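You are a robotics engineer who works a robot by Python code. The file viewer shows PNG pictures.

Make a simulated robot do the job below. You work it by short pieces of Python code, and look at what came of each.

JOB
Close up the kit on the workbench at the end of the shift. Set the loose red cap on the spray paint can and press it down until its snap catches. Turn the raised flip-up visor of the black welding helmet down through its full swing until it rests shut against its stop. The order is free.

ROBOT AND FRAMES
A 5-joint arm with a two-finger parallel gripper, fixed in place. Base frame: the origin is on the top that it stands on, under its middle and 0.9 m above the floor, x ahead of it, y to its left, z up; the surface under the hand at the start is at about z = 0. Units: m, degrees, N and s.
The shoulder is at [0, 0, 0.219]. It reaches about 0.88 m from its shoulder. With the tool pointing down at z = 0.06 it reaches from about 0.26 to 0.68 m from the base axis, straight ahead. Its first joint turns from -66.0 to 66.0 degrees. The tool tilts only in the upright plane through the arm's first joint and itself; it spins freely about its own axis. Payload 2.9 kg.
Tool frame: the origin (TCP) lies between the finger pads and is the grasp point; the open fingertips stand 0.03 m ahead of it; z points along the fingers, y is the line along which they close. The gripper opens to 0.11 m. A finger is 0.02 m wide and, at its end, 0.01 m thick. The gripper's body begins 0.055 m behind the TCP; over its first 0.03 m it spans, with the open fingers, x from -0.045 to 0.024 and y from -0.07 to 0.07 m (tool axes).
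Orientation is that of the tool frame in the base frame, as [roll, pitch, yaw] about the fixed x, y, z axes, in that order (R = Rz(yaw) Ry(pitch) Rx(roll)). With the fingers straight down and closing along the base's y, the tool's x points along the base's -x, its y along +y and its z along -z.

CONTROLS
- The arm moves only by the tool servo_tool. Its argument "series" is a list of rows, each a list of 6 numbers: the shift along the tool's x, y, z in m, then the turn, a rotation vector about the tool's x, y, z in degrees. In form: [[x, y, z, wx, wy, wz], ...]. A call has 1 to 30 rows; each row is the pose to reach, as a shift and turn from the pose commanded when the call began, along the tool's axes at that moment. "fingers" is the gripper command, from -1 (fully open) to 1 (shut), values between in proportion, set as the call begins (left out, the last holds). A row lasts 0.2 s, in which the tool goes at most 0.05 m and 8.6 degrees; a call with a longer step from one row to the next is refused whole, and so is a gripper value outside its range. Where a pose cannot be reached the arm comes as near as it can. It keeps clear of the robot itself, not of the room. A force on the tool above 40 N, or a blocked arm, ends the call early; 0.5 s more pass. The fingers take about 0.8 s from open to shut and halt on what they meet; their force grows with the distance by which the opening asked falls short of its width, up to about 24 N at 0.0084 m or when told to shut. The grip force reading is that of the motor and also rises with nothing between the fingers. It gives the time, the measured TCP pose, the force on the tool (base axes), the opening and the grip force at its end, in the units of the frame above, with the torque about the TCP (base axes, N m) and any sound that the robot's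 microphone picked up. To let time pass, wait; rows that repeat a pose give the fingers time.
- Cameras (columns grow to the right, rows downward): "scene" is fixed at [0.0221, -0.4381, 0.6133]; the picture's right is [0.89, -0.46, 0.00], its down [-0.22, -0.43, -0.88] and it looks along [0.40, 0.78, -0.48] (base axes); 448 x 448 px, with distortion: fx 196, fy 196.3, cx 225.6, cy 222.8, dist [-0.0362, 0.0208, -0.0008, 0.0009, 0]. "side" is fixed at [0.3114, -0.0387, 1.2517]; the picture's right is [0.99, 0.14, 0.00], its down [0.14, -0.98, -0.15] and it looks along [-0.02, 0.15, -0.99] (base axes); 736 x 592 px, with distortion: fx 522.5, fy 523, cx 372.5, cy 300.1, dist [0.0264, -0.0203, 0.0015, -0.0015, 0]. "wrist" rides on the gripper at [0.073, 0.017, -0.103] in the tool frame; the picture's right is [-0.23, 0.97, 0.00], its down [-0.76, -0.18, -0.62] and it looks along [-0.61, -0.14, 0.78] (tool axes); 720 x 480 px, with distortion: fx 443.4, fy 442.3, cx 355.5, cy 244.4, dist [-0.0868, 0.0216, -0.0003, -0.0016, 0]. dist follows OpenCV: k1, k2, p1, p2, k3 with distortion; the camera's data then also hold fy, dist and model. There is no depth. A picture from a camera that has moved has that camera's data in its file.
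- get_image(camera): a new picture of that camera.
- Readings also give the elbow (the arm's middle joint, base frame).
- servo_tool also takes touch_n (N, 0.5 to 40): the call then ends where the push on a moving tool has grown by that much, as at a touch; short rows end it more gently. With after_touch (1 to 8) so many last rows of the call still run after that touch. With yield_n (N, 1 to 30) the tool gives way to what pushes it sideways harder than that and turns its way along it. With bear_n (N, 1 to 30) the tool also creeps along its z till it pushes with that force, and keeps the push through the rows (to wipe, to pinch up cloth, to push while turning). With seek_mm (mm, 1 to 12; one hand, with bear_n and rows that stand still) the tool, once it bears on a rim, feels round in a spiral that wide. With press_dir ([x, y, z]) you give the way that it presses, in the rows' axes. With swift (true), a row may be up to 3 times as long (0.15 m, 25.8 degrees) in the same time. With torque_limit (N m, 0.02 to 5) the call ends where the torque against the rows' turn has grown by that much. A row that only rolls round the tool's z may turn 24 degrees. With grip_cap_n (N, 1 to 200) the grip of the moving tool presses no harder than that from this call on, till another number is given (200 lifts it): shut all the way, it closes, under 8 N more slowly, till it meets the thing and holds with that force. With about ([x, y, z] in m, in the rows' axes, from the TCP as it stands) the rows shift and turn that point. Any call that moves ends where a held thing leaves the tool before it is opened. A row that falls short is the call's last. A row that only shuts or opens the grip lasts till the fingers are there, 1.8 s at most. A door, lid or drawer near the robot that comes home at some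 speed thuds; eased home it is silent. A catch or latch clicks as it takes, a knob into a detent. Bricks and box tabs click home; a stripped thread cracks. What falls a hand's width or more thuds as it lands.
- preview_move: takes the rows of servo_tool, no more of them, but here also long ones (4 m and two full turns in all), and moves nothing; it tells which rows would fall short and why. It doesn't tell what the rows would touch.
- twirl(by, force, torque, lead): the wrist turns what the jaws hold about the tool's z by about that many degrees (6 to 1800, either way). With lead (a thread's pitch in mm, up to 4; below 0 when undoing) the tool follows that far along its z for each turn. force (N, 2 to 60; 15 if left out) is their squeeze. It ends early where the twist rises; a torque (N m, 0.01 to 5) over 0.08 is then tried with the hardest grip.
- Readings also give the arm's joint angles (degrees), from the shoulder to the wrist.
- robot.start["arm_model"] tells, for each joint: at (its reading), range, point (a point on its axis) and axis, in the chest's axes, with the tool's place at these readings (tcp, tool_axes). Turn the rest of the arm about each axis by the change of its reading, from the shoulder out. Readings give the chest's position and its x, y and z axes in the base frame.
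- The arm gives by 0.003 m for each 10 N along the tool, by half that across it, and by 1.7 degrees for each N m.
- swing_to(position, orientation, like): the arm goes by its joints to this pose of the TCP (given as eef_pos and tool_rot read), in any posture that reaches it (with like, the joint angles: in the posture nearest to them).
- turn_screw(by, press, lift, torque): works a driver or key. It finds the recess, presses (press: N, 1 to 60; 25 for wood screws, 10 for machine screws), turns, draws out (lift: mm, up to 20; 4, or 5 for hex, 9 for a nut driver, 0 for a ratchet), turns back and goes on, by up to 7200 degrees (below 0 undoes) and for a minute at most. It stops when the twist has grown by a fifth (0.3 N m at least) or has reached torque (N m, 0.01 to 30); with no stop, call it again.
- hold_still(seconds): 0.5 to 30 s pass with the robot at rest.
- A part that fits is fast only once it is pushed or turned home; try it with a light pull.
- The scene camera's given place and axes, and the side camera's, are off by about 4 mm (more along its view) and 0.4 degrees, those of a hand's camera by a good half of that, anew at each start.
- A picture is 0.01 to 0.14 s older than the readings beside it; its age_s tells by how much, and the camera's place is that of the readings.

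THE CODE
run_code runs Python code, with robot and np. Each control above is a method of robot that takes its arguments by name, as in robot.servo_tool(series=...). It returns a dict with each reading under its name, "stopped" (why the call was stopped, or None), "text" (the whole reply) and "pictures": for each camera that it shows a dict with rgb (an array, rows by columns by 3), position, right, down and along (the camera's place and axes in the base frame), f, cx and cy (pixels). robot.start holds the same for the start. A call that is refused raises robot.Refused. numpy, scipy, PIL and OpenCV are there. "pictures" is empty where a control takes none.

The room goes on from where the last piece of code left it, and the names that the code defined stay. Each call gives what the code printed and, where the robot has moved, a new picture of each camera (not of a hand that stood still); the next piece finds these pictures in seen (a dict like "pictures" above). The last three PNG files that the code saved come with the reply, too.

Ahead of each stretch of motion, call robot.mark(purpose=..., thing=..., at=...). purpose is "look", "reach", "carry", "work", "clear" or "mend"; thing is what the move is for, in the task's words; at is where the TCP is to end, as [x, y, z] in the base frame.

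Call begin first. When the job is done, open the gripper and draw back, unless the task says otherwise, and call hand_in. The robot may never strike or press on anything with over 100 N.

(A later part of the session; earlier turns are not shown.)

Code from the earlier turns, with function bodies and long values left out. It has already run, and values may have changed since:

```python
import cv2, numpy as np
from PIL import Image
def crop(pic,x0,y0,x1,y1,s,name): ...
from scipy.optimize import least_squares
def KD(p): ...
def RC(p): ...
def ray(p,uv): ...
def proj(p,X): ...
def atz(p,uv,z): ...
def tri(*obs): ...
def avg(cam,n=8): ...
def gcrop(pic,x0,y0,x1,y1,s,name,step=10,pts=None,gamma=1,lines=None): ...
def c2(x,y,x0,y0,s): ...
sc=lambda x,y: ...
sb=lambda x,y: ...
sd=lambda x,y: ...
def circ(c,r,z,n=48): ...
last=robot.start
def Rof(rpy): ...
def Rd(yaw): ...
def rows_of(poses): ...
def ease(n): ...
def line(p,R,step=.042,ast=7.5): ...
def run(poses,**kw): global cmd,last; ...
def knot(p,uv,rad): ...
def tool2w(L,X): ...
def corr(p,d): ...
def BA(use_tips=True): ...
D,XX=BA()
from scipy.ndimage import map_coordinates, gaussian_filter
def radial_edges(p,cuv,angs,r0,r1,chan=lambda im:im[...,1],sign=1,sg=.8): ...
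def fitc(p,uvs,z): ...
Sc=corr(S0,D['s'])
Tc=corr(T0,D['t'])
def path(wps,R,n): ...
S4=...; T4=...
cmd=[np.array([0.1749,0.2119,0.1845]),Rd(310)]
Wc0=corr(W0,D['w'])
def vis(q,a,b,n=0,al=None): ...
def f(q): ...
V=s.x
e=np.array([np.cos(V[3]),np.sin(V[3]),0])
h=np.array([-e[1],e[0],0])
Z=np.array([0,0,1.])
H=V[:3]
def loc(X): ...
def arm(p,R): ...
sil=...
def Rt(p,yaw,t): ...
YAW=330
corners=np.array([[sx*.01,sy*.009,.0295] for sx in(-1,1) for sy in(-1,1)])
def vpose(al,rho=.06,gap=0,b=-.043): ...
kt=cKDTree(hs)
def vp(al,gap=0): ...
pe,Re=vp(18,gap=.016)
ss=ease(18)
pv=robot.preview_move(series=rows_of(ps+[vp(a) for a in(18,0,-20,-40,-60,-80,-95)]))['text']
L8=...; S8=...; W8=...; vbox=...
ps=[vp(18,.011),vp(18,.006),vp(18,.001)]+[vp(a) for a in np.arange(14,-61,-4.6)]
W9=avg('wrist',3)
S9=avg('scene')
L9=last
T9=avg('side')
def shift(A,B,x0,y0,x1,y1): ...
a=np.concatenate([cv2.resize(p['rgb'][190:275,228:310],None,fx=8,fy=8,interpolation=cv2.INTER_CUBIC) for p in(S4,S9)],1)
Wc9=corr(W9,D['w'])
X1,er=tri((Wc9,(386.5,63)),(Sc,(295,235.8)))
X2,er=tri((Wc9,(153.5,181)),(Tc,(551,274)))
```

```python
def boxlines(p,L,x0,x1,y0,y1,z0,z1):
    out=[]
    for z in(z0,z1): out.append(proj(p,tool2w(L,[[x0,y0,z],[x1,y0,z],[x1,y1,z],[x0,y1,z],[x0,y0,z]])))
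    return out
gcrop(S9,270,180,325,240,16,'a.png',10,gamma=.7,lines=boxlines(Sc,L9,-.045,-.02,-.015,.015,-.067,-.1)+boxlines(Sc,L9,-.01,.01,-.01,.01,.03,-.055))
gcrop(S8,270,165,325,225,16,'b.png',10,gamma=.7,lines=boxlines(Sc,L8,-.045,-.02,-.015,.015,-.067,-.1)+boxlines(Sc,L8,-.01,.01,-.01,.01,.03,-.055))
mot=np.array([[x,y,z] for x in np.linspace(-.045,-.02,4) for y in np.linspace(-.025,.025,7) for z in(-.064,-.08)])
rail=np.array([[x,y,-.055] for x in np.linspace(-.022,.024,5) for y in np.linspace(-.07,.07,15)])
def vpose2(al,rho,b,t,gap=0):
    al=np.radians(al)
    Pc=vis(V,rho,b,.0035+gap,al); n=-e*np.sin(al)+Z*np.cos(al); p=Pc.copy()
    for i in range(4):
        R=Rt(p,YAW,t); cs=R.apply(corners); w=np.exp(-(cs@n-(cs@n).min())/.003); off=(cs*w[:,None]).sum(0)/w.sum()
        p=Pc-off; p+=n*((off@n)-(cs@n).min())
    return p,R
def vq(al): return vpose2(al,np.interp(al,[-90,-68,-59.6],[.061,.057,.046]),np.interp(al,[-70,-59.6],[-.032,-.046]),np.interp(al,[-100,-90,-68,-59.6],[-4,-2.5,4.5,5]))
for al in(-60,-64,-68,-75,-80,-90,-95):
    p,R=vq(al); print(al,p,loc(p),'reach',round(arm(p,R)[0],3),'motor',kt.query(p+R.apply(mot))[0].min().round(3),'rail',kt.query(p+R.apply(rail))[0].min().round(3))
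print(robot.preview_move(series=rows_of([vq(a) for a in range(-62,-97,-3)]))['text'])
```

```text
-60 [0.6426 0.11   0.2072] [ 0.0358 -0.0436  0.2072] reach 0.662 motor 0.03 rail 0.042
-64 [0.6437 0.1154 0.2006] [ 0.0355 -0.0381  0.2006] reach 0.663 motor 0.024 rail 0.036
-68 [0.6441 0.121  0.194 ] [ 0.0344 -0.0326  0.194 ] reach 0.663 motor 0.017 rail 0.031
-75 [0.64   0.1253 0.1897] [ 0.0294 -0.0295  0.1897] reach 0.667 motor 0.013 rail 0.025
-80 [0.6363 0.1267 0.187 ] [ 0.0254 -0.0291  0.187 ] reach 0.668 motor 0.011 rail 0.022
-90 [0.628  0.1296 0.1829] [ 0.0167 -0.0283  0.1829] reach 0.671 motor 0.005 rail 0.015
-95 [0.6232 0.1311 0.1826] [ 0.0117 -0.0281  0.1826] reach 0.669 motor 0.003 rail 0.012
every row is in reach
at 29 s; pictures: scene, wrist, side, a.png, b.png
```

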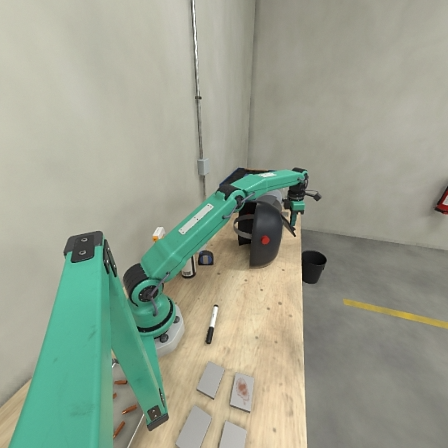

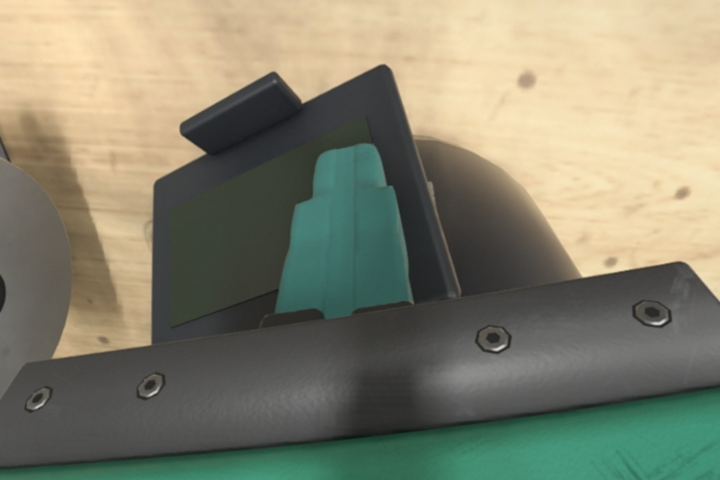

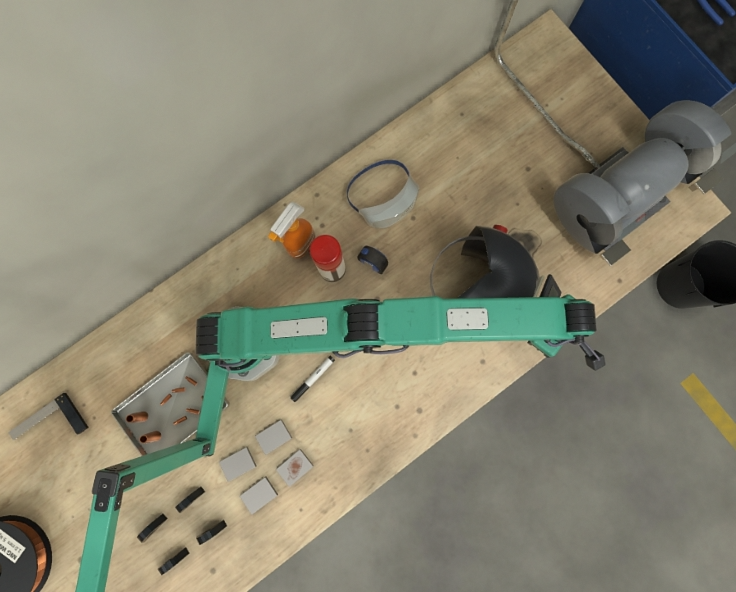

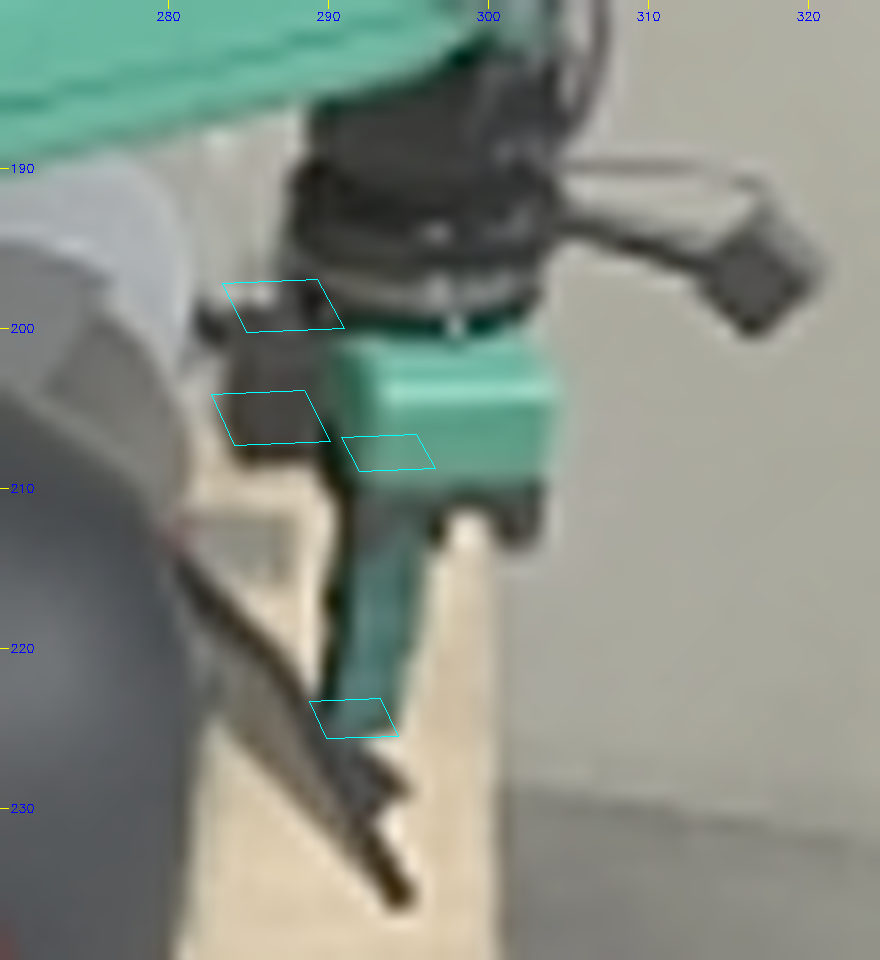

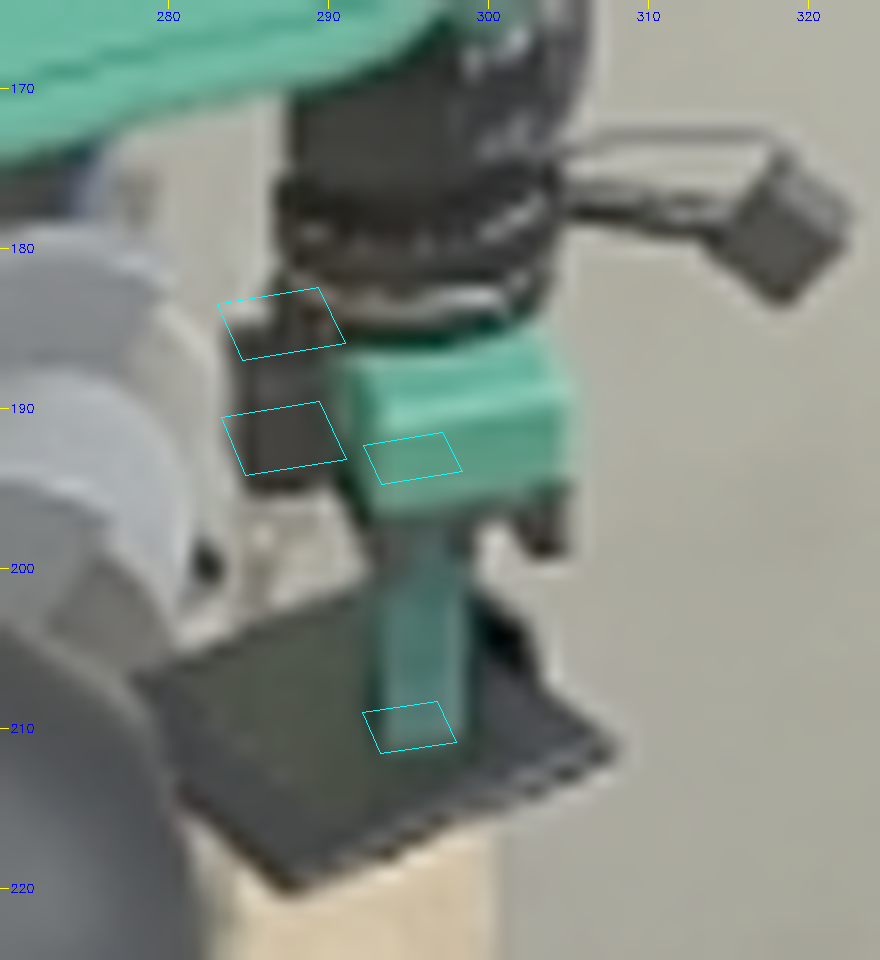

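```python
def vq(al): return vpose2(al,np.interp(al,[-90,-68,-59.6],[.056,.053,.046]),np.interp(al,[-70,-59.6],[-.037,-.046]),np.interp(al,[-100,-90,-68,-59.6],[-5.5,-3.5,3.5,5]))
for al in(-80,-90,-95,-100):
    p,R=vq(al); print(al,loc(p),'reach',round(arm(p,R)[0],3),'motor',kt.query(p+R.apply(mot))[0].min().round(3))
robot.mark(purpose='work',thing='visor of the welding helmet',at=list(map(float,vq(-90)[0])))
r=run([vq(a) for a in np.arange(-62,-88.1,-2.6)],touch_n=6)
W10=avg('wrist',3);S10=avg('scene');T10=avg('side');L10=last
print(loc(np.array(last['eef_pos'])))
def rep(S,T):
    print('scene knob',shift(S4,S,258,232,272,247),'bottom corner',shift(S4,S,245,256,262,270))
    print('side far knob',shift(T4,T,490,222,512,240),'far bottom',shift(T4,T,456,245,475,262),'band',shift(T4,T,427,245,455,285))
rep(S10,T10)
gcrop(W10,140,60,560,360,2.5,'a.png',40,gamma=.7,lines=[proj(corr(W10,D['w']),vbox(-90))])
gcrop(S10,235,175,325,275,10,'b.png',10,gamma=.7,lines=[sil])
```

```text
-80 [ 0.0251 -0.0339  0.1913] reach 0.67 motor 0.015
-90 [ 0.0171 -0.0331  0.1877] reach 0.673 motor 0.011
-95 [ 0.0127 -0.0329  0.1873] reach 0.673 motor 0.009
-100 [ 0.0082 -0.0326  0.1873] reach 0.672 motor 0.008
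clock: 31.3
eef_pos: [0.6301, 0.122, 0.1888]
tool_rot: [178.1, 2.1, -29.8]
wrist_force: [0.8, -0.9, 0.0]
ft_torque: [-0.05, 0.0, 0.03]
grip_width: 0.0004
grasp_force: 18.6
joint angles: [-11.1, 60.6, 0.0, 29.5, 0.0, 92.7, -139.1]
elbow: [0.3021, 0.0606, 0.3637]
joints allow a turn about the tool's z of: [310.0, -30.0]
chest position: [0.0011, 0.0003, 0.2198]
chest axes: [[1.0, 0.0, 0.0], [0.0, 1.0, 0.0], [0.0, 0.0, 1.0]]
[ 0.0206 -0.0352  0.1888]
scene knob [-1.14  0.04] bottom corner [-0.85 -0.02]
side far knob [-0.29 -0.36] far bottom [-0.29 -0.71] band [-0.62  0.21]
at 31 s; pictures: scene, wrist, side, a.png, b.png
```

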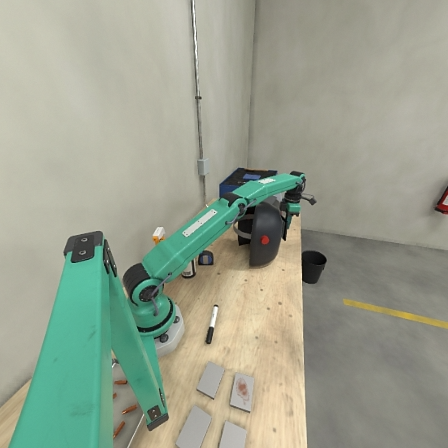

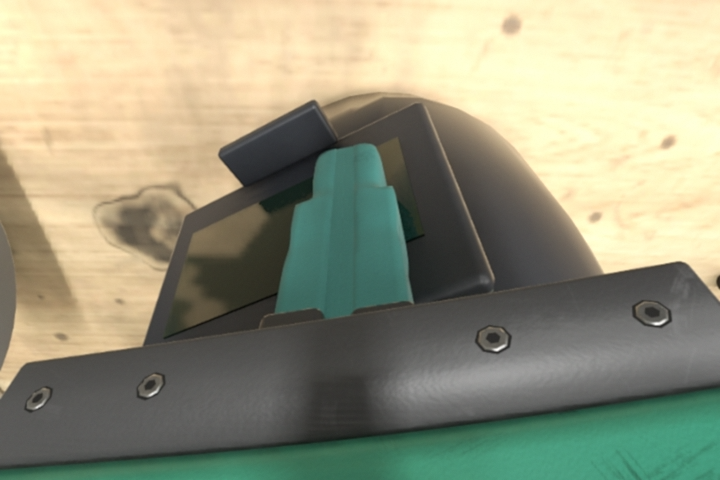

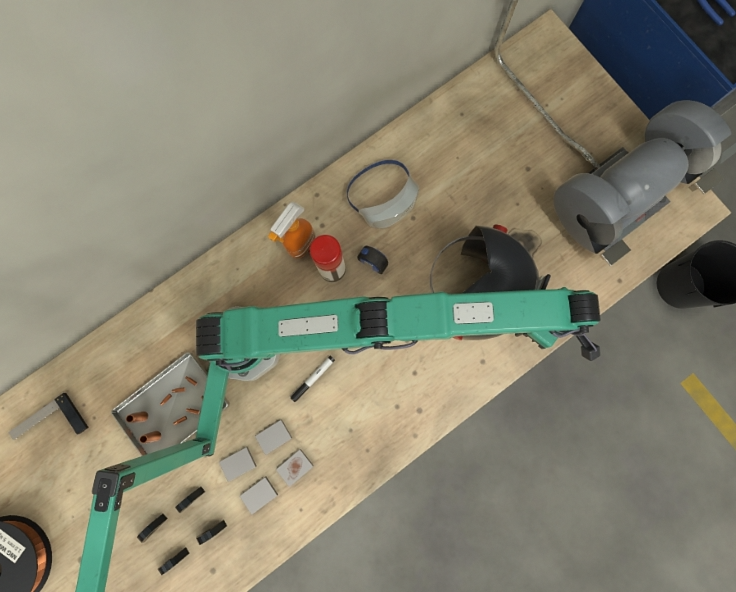

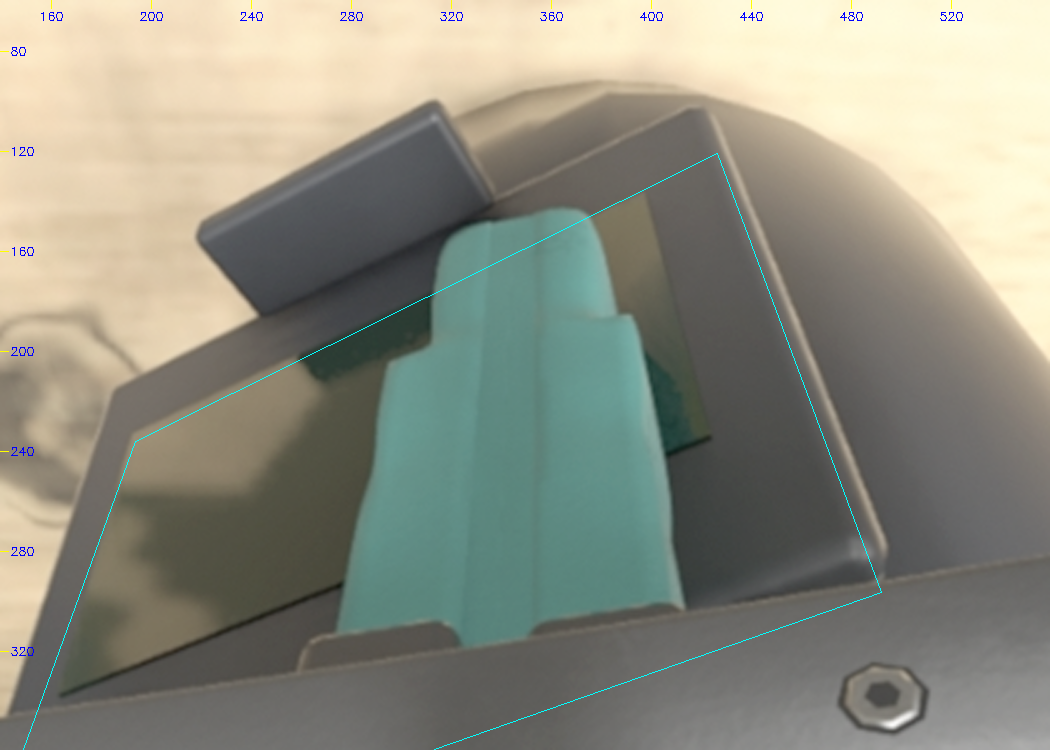

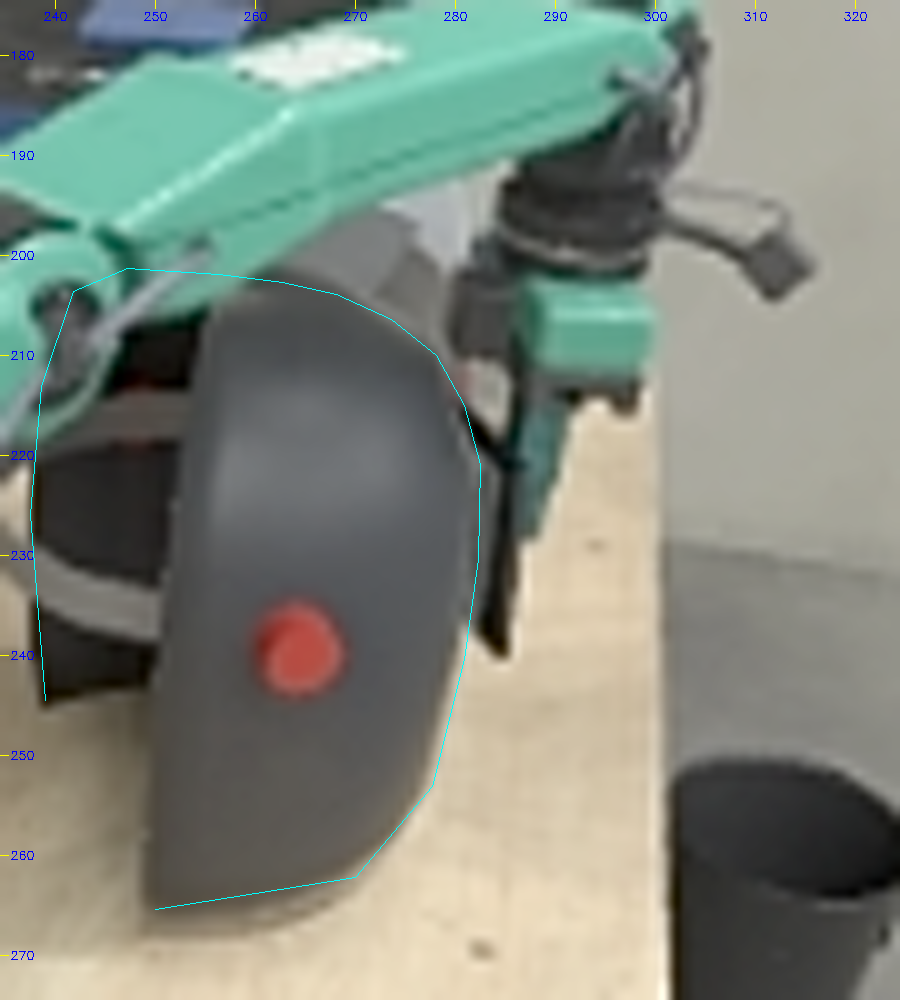

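```python
Wc8=corr(W8,D['w']);Wc10=corr(W10,D['w'])
lens8=[(333.5,81.5),(405,200),(217.5,269),(127,190)]
lens9=[(366.5,115.5),None,(171,327),(170,208)]
lens10=[(397.5,136),(424,235),(163,337.5),(192,233)]
def onplate(p,uv,n):
    o,d=ray(p,uv);O=vis(V,0,0,n);A=np.c_[vis(V,1,0,n)-O,vis(V,0,1,n)-O,-d];return np.linalg.solve(A,o-O)[:2]
LP=np.array([onplate(Wc8,u,.004) for u in lens8]);print(LP)
def fitv(p,uvs,extra=[]):
    def f(q):
        r=[proj(p,vis(q,a,b,.004))[0]-u for (a,b),u in zip(LP,uvs) if u is not None]
        r+=[(proj(pp,vis(q,a,b,n))[0]-u)*w for pp,a,b,n,u,w in extra]
        return np.r_[np.concatenate(r),(q[2]-V[2])/.002]
    s=least_squares(f,np.r_[V[:4],-1.3],x_scale=.01);q=s.x
    print(loc(q[:3]),np.degrees(q[3:]),s.fun.round(1));return q
fitv(Wc9,lens9);q10=fitv(Wc10,lens10)
Xb,er=tri((Wc10,(423,102)),(Sc,(284.6,240.2)));print(loc(Xb),er)
Xt,er=tri((Wc10,(494,286)),(Sc,(286,220.8)));print(loc(Xt),er)
print(np.degrees(np.arctan2((Xb-Xt)[2],(Xb-Xt)@e)))
gcrop(W8,400,130,500,260,7,'a.png',10,gamma=.8)
```

```text
[[ 0.0765 -0.0498]
 [ 0.0206 -0.0491]
 [ 0.0221  0.0495]
 [ 0.0776  0.0501]]
[ 0.0027 -0.0022  0.2127] [-15.4114 -58.1617] [ 0.6 -0.3 -0.1 -0.7 -0.7  1.2 -1.1]
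[ 0.0024 -0.0026  0.2114] [-15.5004 -86.2736] [ 1.  -0.6 -0.5  0.3 -0.1 -0.  -0.3  0.5 -1.7]
[ 0.0055 -0.0644  0.1098] [0.0016, 0.0016]
[-0.0039 -0.0634  0.2105] [0.002, 0.002]
-84.67268593166689
at 31 s; pictures: a.png
```

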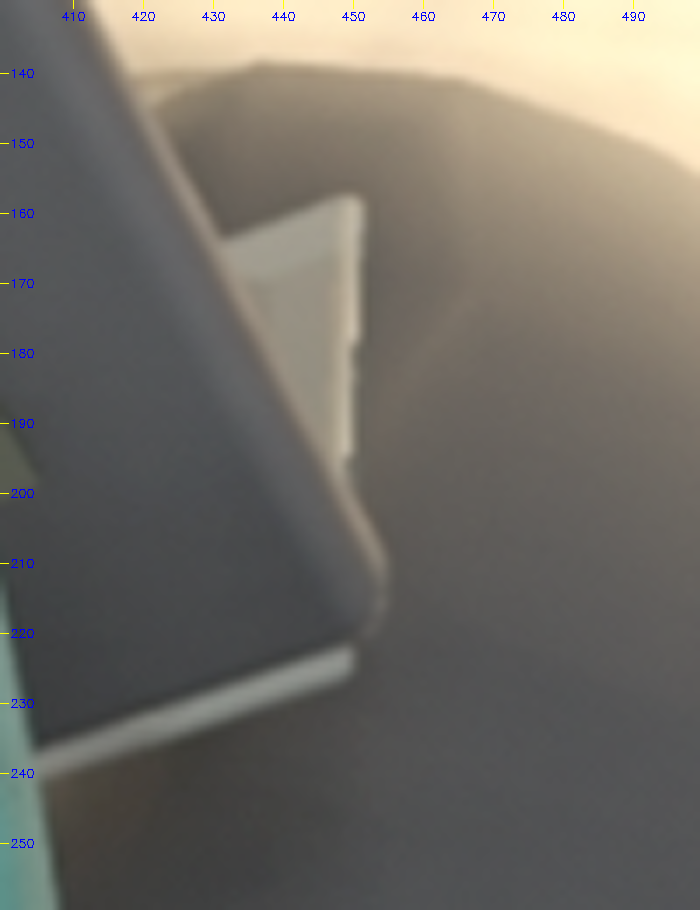

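```python
robot.mark(purpose='work',thing='visor of the welding helmet',at=list(map(float,vq(-96)[0])))
r=run([vq(a) for a in np.arange(-89.3,-96.1,-1.34)],touch_n=4)
W11=avg('wrist',3);S11=avg('scene');T11=avg('side');L11=last
print(loc(np.array(last['eef_pos'])))
rep(S11,T11)
gcrop(W11,140,60,560,360,2.5,'a.png',40,gamma=.7)
gcrop(S11,235,175,325,275,10,'b.png',10,gamma=.7,lines=[sil])
```

```text
clock: 32.9
eef_pos: [0.622, 0.1259, 0.1878]
tool_rot: [176.8, 3.8, -29.8]
wrist_force: [0.6, -1.1, 0.3]
ft_torque: [-0.03, -0.03, 0.04]
grip_width: 0.0004
grasp_force: 19.1
joint angles: [-11.4, 61.4, 0.0, 28.3, 0.0, 95.2, -138.8]
elbow: [0.3038, 0.0612, 0.3561]
joints allow a turn about the tool's z of: [310.0, -30.0]
chest position: [0.0011, 0.0003, 0.2198]
chest axes: [[1.0, 0.0, 0.0], [0.0, 1.0, 0.0], [0.0, 0.0, 1.0]]
[ 0.0118 -0.0334  0.1878]
scene knob [-3.08  0.07] bottom corner [-2.3   0.02]
side far knob [-1.44 -1.57] far bottom [-1.27 -1.83] band [-0.54  0.26]
at 33 s; pictures: scene, wrist, side, a.png, b.png
```

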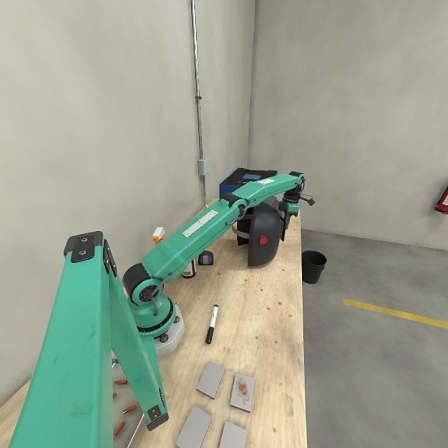

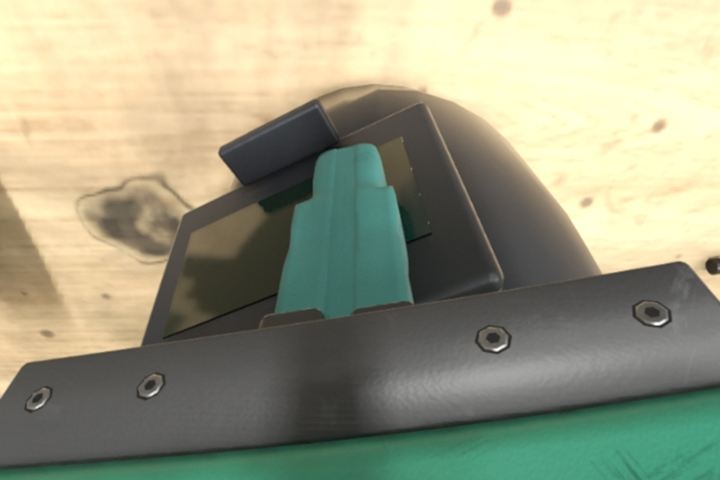

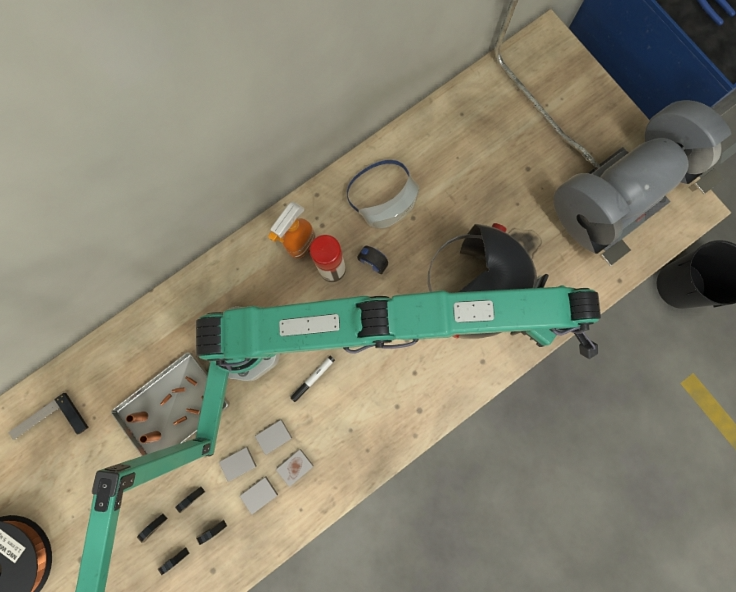

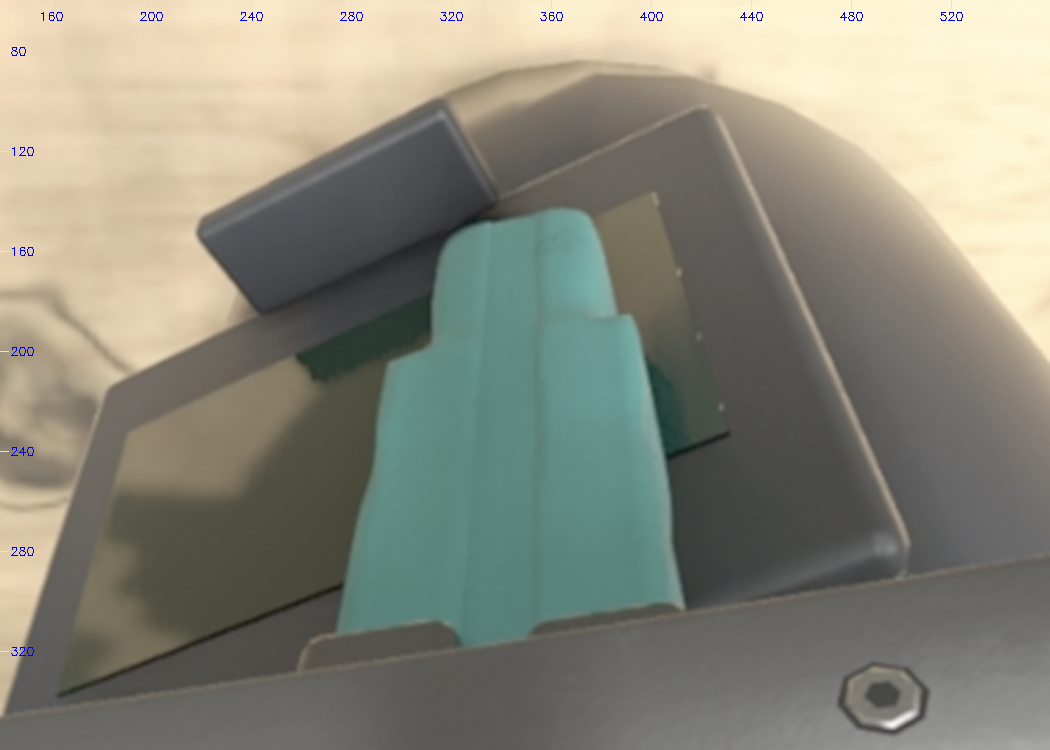

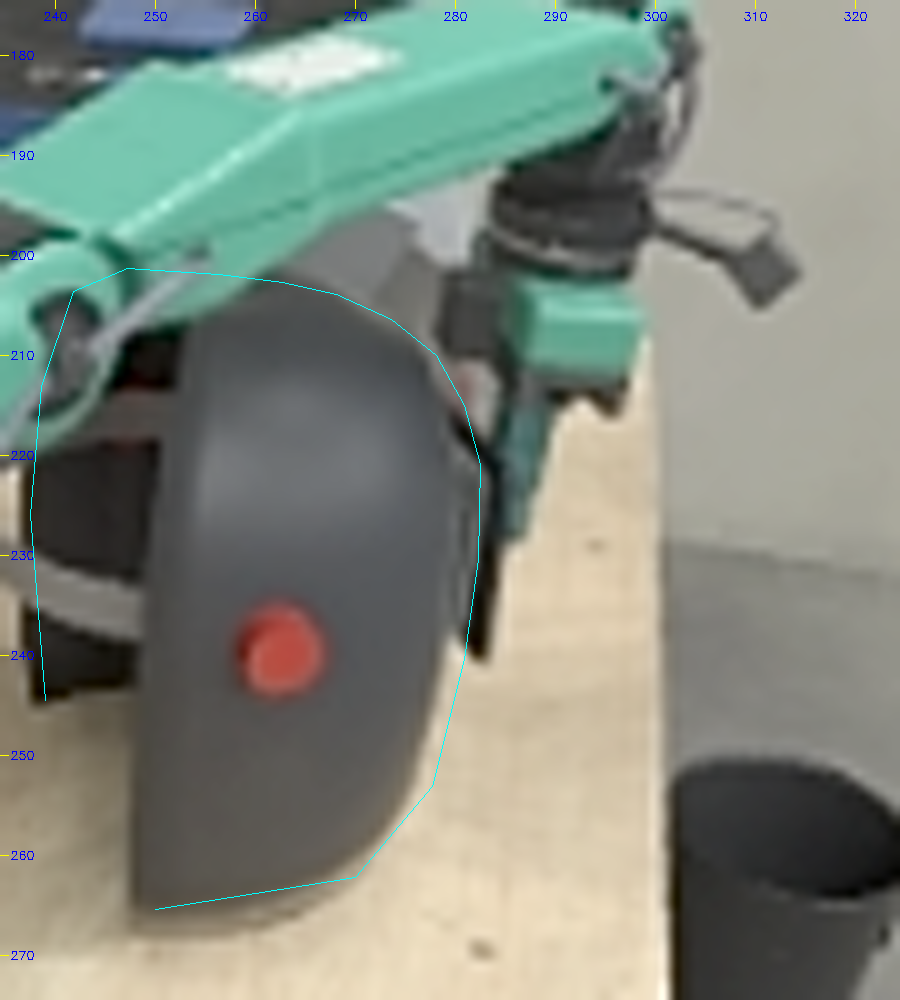

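```python
Wc11=corr(W11,D['w'])
lens11=[(401.5,136),(431.5,233),(162.5,337.5),(190.3,232.3)]
q11=fitv(Wc11,lens11)
Xb,er=tri((Wc11,(425.5,101.5)),(Sc,(282.5,240.5)));print(loc(Xb),er)
Xt,er=tri((Wc11,(503,284)),(Sc,(284,220.9)));print(loc(Xt),er)
print(np.degrees(np.arctan2((Xb-Xt)[2],(Xb-Xt)@e)))
# lean of the fixed window (its near edge) seen before the push
def onb(p,uv,b):
    o,d=ray(p,uv); return loc(o+d*((b-(o-H)@h)/(d@h)))
for b in(-.057,-.0585,-.06): print(b,onb(Wc8,(449,158),b),onb(Wc8,(449,222),b))
print('win top',loc(tri((Wc8,(449.5,223)),(Tc,(523.5,326)),(Wc0,(465,234.5)))[0]))
a=np.concatenate([cv2.resize(p['rgb'][205:250,270:295],None,fx=18,fy=18,interpolation=cv2.INTER_CUBIC) for p in(S4,S10,S11)],1);Image.fromarray((255*(a/255.)**.55).astype(np.uint8)).save('b.png')
```

```text
[-0.0032 -0.0034  0.2096] [-16.6027 -88.3217] [ 0.7 -0.7 -0.2  0.4 -0.4 -0.   0.   0.6 -2.7]
[-0.0044 -0.0649  0.1093] [0.0024, 0.0024]
[-0.0119 -0.063   0.2094] [0.0035, 0.0035]
-85.67966589145756
-0.057 [-0.0027 -0.057   0.1214] [-0.0073 -0.057   0.2022]
-0.0585 [ 0.0004 -0.0585  0.1322] [-0.0039 -0.0585  0.2097]
-0.06 [ 0.0036 -0.06    0.143 ] [-0.0006 -0.06    0.2173]
win top [-0.0069 -0.0574  0.2061]
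at 33 s; pictures: b.png
```

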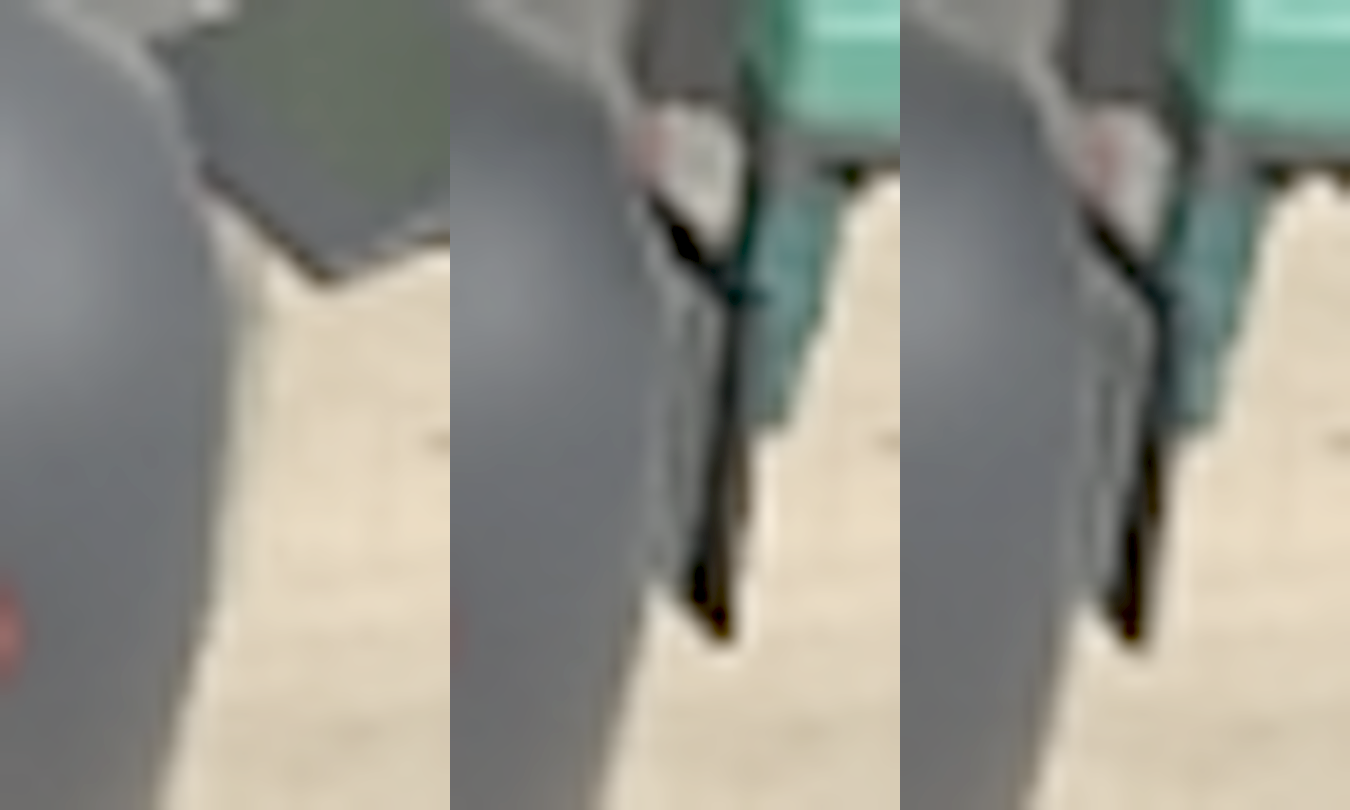

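```python
def edge_pts(p,A,B,n=25,w=4,sign=1,sg=.7):
    g=gaussian_filter(p['rgb'].astype(float).mean(2),sg);A=np.array(A,float);B=np.array(B,float)
    t=(B-A)/np.linalg.norm(B-A);nn=np.array([-t[1],t[0]]);ss=np.arange(-w,w,.05);out=[]
    for s in np.linspace(0,1,n):
        c=A+(B-A)*s;v=map_coordinates(g,[c[1]+ss*nn[1],c[0]+ss*nn[0]],order=3);d=np.gradient(v);out.append(c+nn*ss[np.argmax(sign*d)])
    return np.array(out)
def plane(p,pts):
    R=np.array([ray(p,u)[1] for u in pts])
    for i in range(2):
        n=np.linalg.svd(R)[2][2];res=R@n;R=R[abs(res)<2.2*res.std()]
    return n,res.std()*p['f']
def vang(p,near,far):
    a=edge_pts(p,*near,sign=1);b=edge_pts(p,*far,sign=1)
    (n1,s1),(n2,s2)=plane(p,a),plane(p,b);d=np.cross(n1,n2);d/=np.linalg.norm(d);d*=-np.sign(d[2])
    print('dir e,h,z',d@e,d@h,d[2],'angle',np.degrees(np.arctan2(d[2],d@e)),round(s1,2),round(s2,2));return np.r_[a,b]
p10=vang(Wc10,((431,120),(490,270)),((182,224),(146,338)))
p11=vang(Wc11,((435,120),(498,266)),((179,224),(143,338)))
gcrop(W11,130,60,540,360,3,'a.png',40,gamma=.7,pts=p11)
a=np.concatenate([cv2.resize(p['rgb'][262:297,525:560],None,fx=14,fy=14,interpolation=cv2.INTER_CUBIC) for p in(T4,T10,T11)],1);Image.fromarray((255*(a/255.)**.55).astype(np.uint8)).save('b.png')
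# check the hand camera's true pointing against bench knots
for nm,p,l in(('W10',Wc10,{'e':(511,25),'f':(669,142),'g':(595,217)}),('W11',Wc11,{'e':(501,7),'f':(659,125),'g':(586,202)})):
    for k,u in l.items(): print(nm,k,proj(p,XX[k])[0],u)
```

```text
dir e,h,z 0.05482975206454885 -0.001239675638185575 -0.9984949481558993 angle -86.85690800794549 0.05 0.12
dir e,h,z 0.021792792722283297 -0.003337058269899617 -0.9997569395745481 angle -88.75125914316175 0.05 0.15
W10 e [509.9674  23.2677] (511, 25)
W10 f [667.4846 140.7429] (669, 142)
W10 g [595.0065 215.6783] (595, 217)
W11 e [500.9396   5.4919] (501, 7)
W11 f [659.1447 125.4744] (659, 125)
W11 g [586.7826 202.2834] (586, 202)
at 33 s; pictures: a.png, b.png
```

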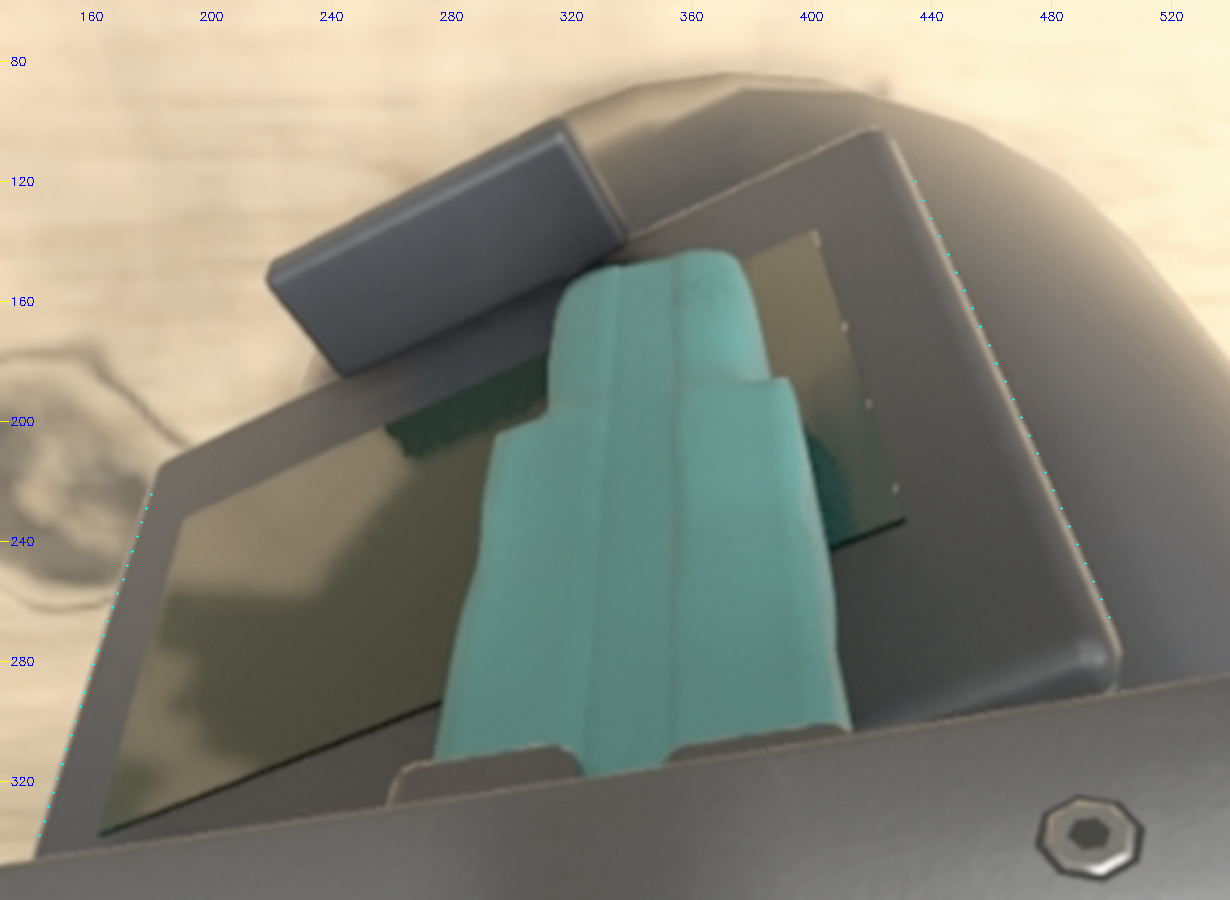

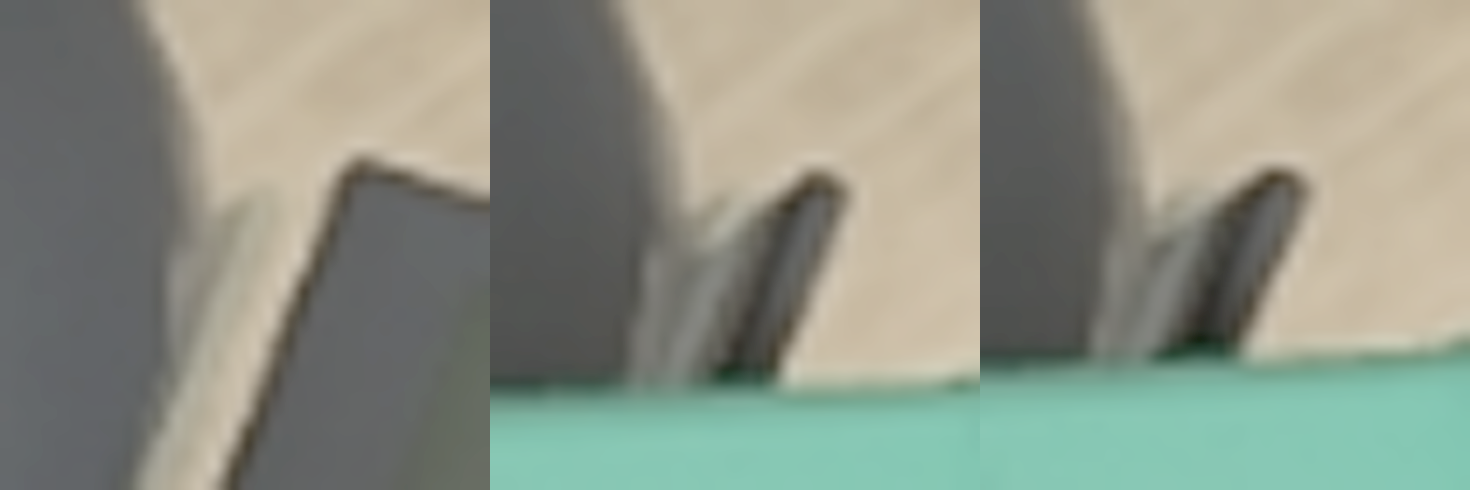

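```python
p0,R0=cmd
ps=[]
for s in np.linspace(.2,1,5):
    p=p0+s*(-.0035*e-.0065*Z);ps.append((p,Rt(p,YAW,-4.7-.3*s)))
robot.mark(purpose='work',thing='visor of the welding helmet',at=list(map(float,ps[-1][0])))
r=run(ps,touch_n=4)
W12=avg('wrist',3);S12=avg('scene');T12=avg('side');L12=last
print(loc(np.array(last['eef_pos'])))
rep(S12,T12)
gcrop(W12,130,60,540,360,3,'a.png',40,gamma=.7,pts=p11)
gcrop(S12,235,175,325,275,10,'b.png',10,gamma=.7,lines=[sil])
```

```text
clock: 34.5
eef_pos: [0.6182, 0.1273, 0.1814]
tool_rot: [176.7, 3.8, -29.9]
wrist_force: [0.0, -0.5, 0.7]
ft_torque: [0.0, 0.02, 0.03]
grip_width: 0.0004
grasp_force: 18.7
joint angles: [-11.5, 59.6, 0.0, 32.7, 0.0, 92.6, -138.7]
elbow: [0.2998, 0.0604, 0.366]
joints allow a turn about the tool's z of: [310.0, -30.0]
chest position: [0.0011, 0.0003, 0.2198]
chest axes: [[1.0, 0.0, 0.0], [0.0, 1.0, 0.0], [0.0, 0.0, 1.0]]
[ 0.0078 -0.0331  0.1814]
scene knob [-4.16  0.14] bottom corner [-3.32  0.05]
side far knob [-1.81 -1.96] far bottom [-1.69 -2.42] band [-0.5   0.27]
at 34 s; pictures: scene, wrist, side, a.png, b.png
```

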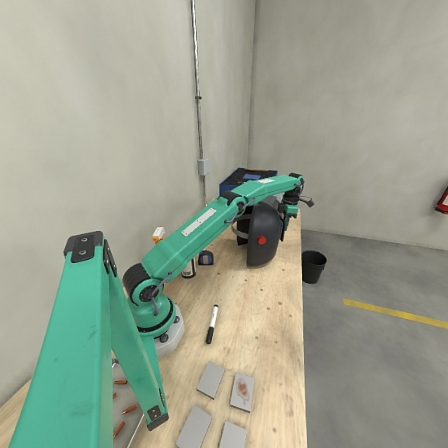

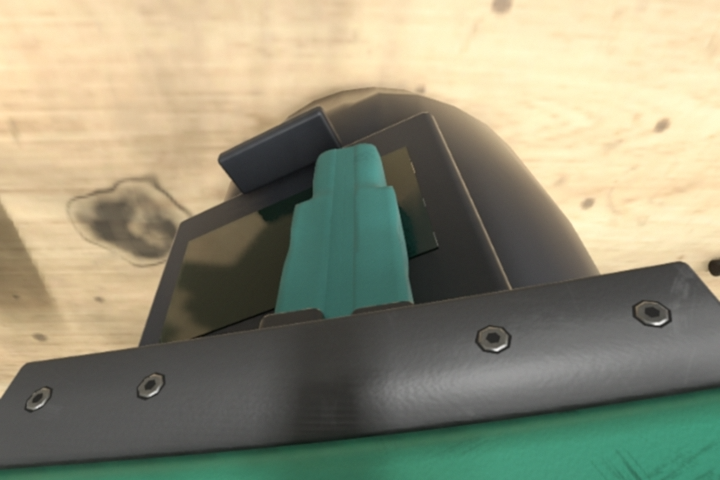

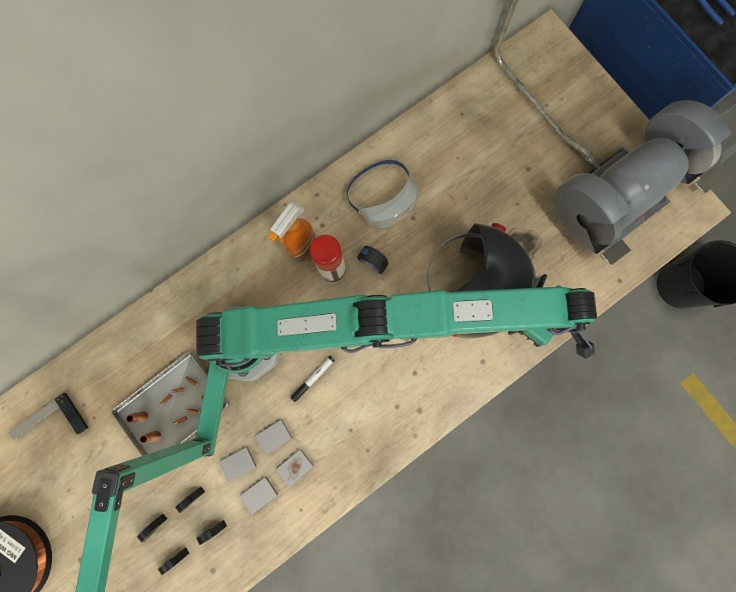

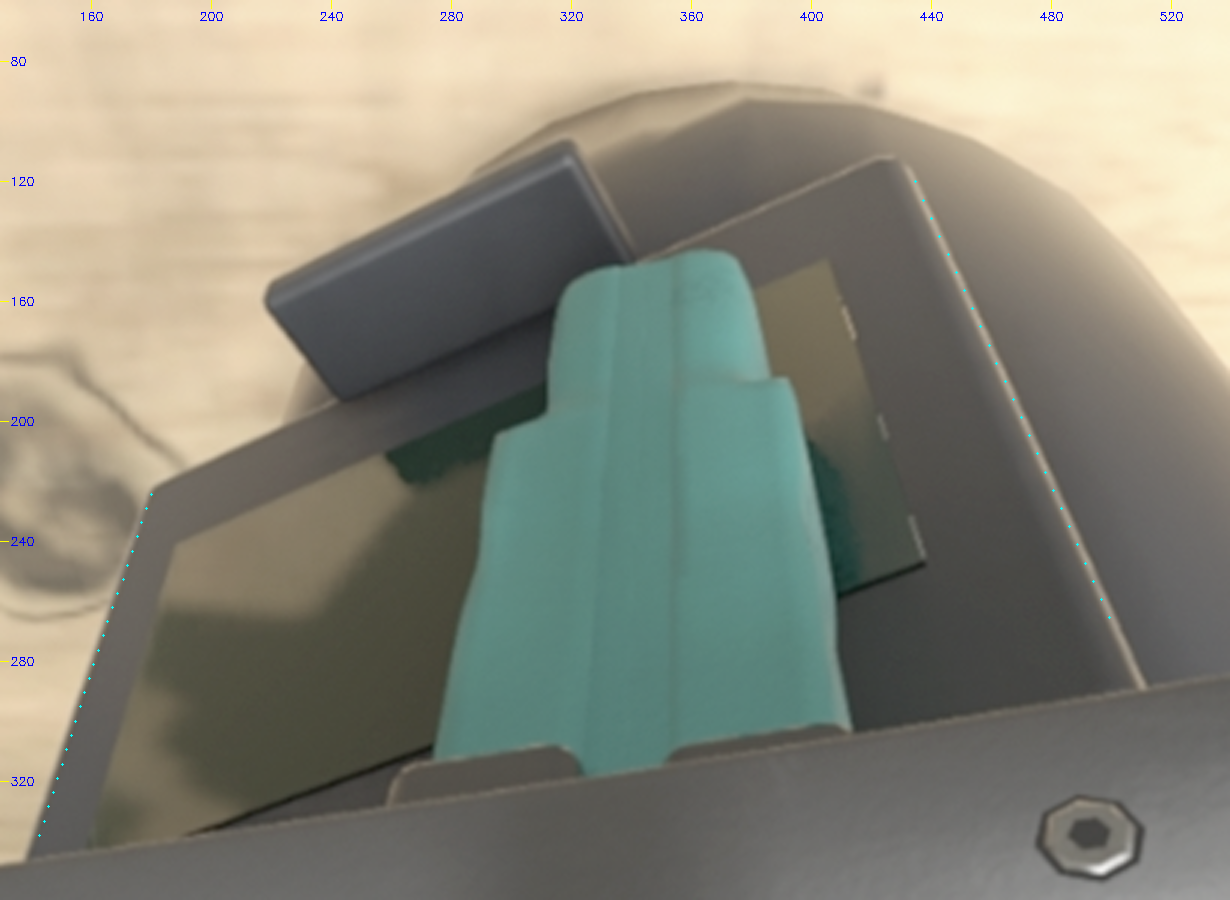

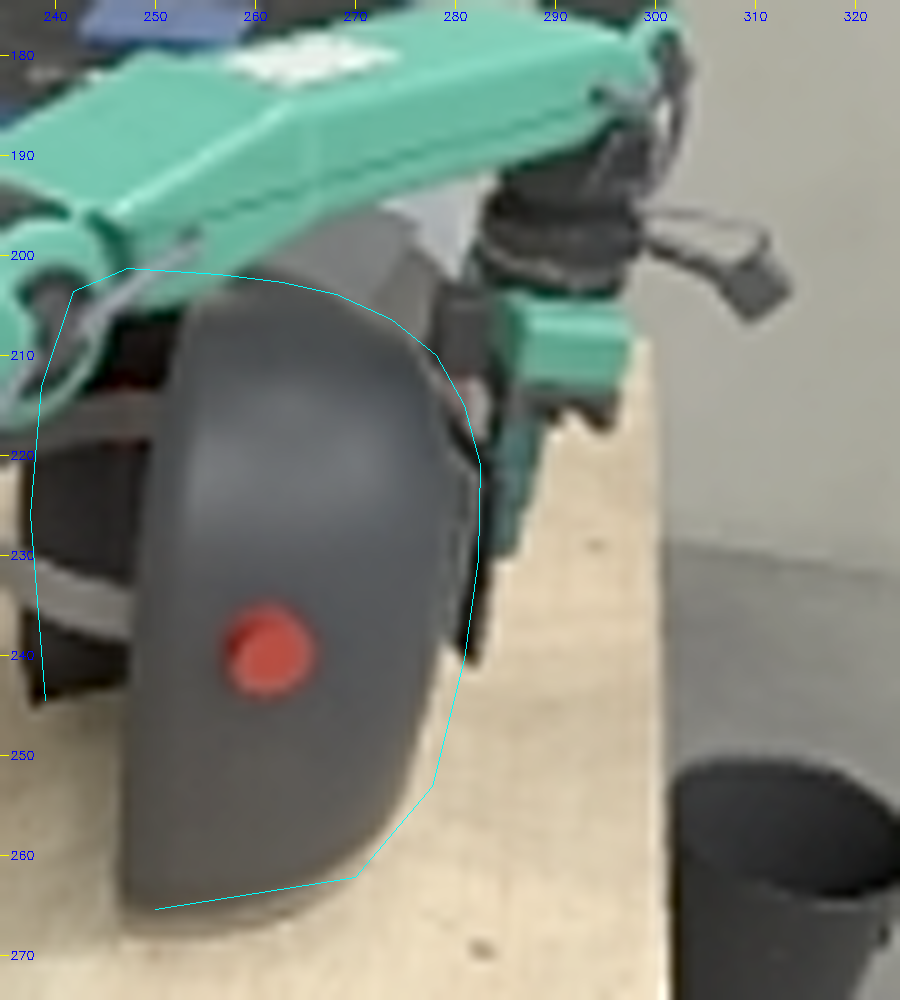

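```python
Wc12=corr(W12,D['w'])
p12=vang(Wc12,((438,126),(505,276)),((176,230),(142,338)))
for k,u in {'e':(502,4),'f':(661,125),'g':(588,203)}.items(): print(k,proj(Wc12,XX[k])[0],u)
p0,R0=cmd
wp=[p0+.014*e+.002*Z-.003*h,p0+.026*e+.04*Z-.02*h,p0+.02*e+.11*Z-.05*h,np.array([.55,.02,.35]),np.array([.46,-.01,.38])]
ps=path(wp,Rd(YAW),16)
ps=[(p,Rt(p,YAW-25*s,float(np.interp(p[2],[.1815,.185,.22,.29,.35,.38],[-5,-2,5,10,6,0])))) for (p,_),s in zip(ps,ease(16))]
for p,R in ps: print(loc(p),loc(p+R.apply([0,0,.03]))[0].round(4),round(arm(p,R)[0],3))
print(robot.preview_move(series=rows_of(ps))['text'])
```

```text
dir e,h,z 0.005697956634810545 -0.001792073594596782 -0.9999821607220898 angle -89.67352884214763 0.05 0.13
e [498.2886   3.3772] (502, 4)
f [659.7935 125.5709] (661, 125)
g [586.2022 203.5337] (588, 203)
[ 0.0176 -0.0342  0.1815] 0.0152 0.677
[ 0.0263 -0.0395  0.1876] 0.0256 0.672
[ 0.0331 -0.0494  0.2121] 0.0347 0.664
[ 0.035  -0.0588  0.2357] 0.038 0.66
[ 0.0335 -0.0679  0.2599] 0.0373 0.658
[ 0.0301 -0.0777  0.2821] 0.0347 0.655
[ 0.0253 -0.0896  0.2996] 0.0298 0.654
[ 0.0153 -0.105   0.3148] 0.0193 0.651
[ 0.0011 -0.1224  0.3284] 0.0048 0.643
[-0.0152 -0.1397  0.3403] -0.0119 0.634
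[-0.0319 -0.1549  0.3505] -0.0289 0.624
[-0.0491 -0.1684  0.3595] -0.047 0.617
[-0.068  -0.1816  0.3676] -0.0668 0.609
[-0.0885 -0.1942  0.3745] -0.088 0.598
[-0.103  -0.2021  0.3784] -0.1028 0.59
[-0.1105 -0.206   0.38  ] -0.1105 0.585
every row is in reach
at 34 s; pictures: scene, wrist, side
```

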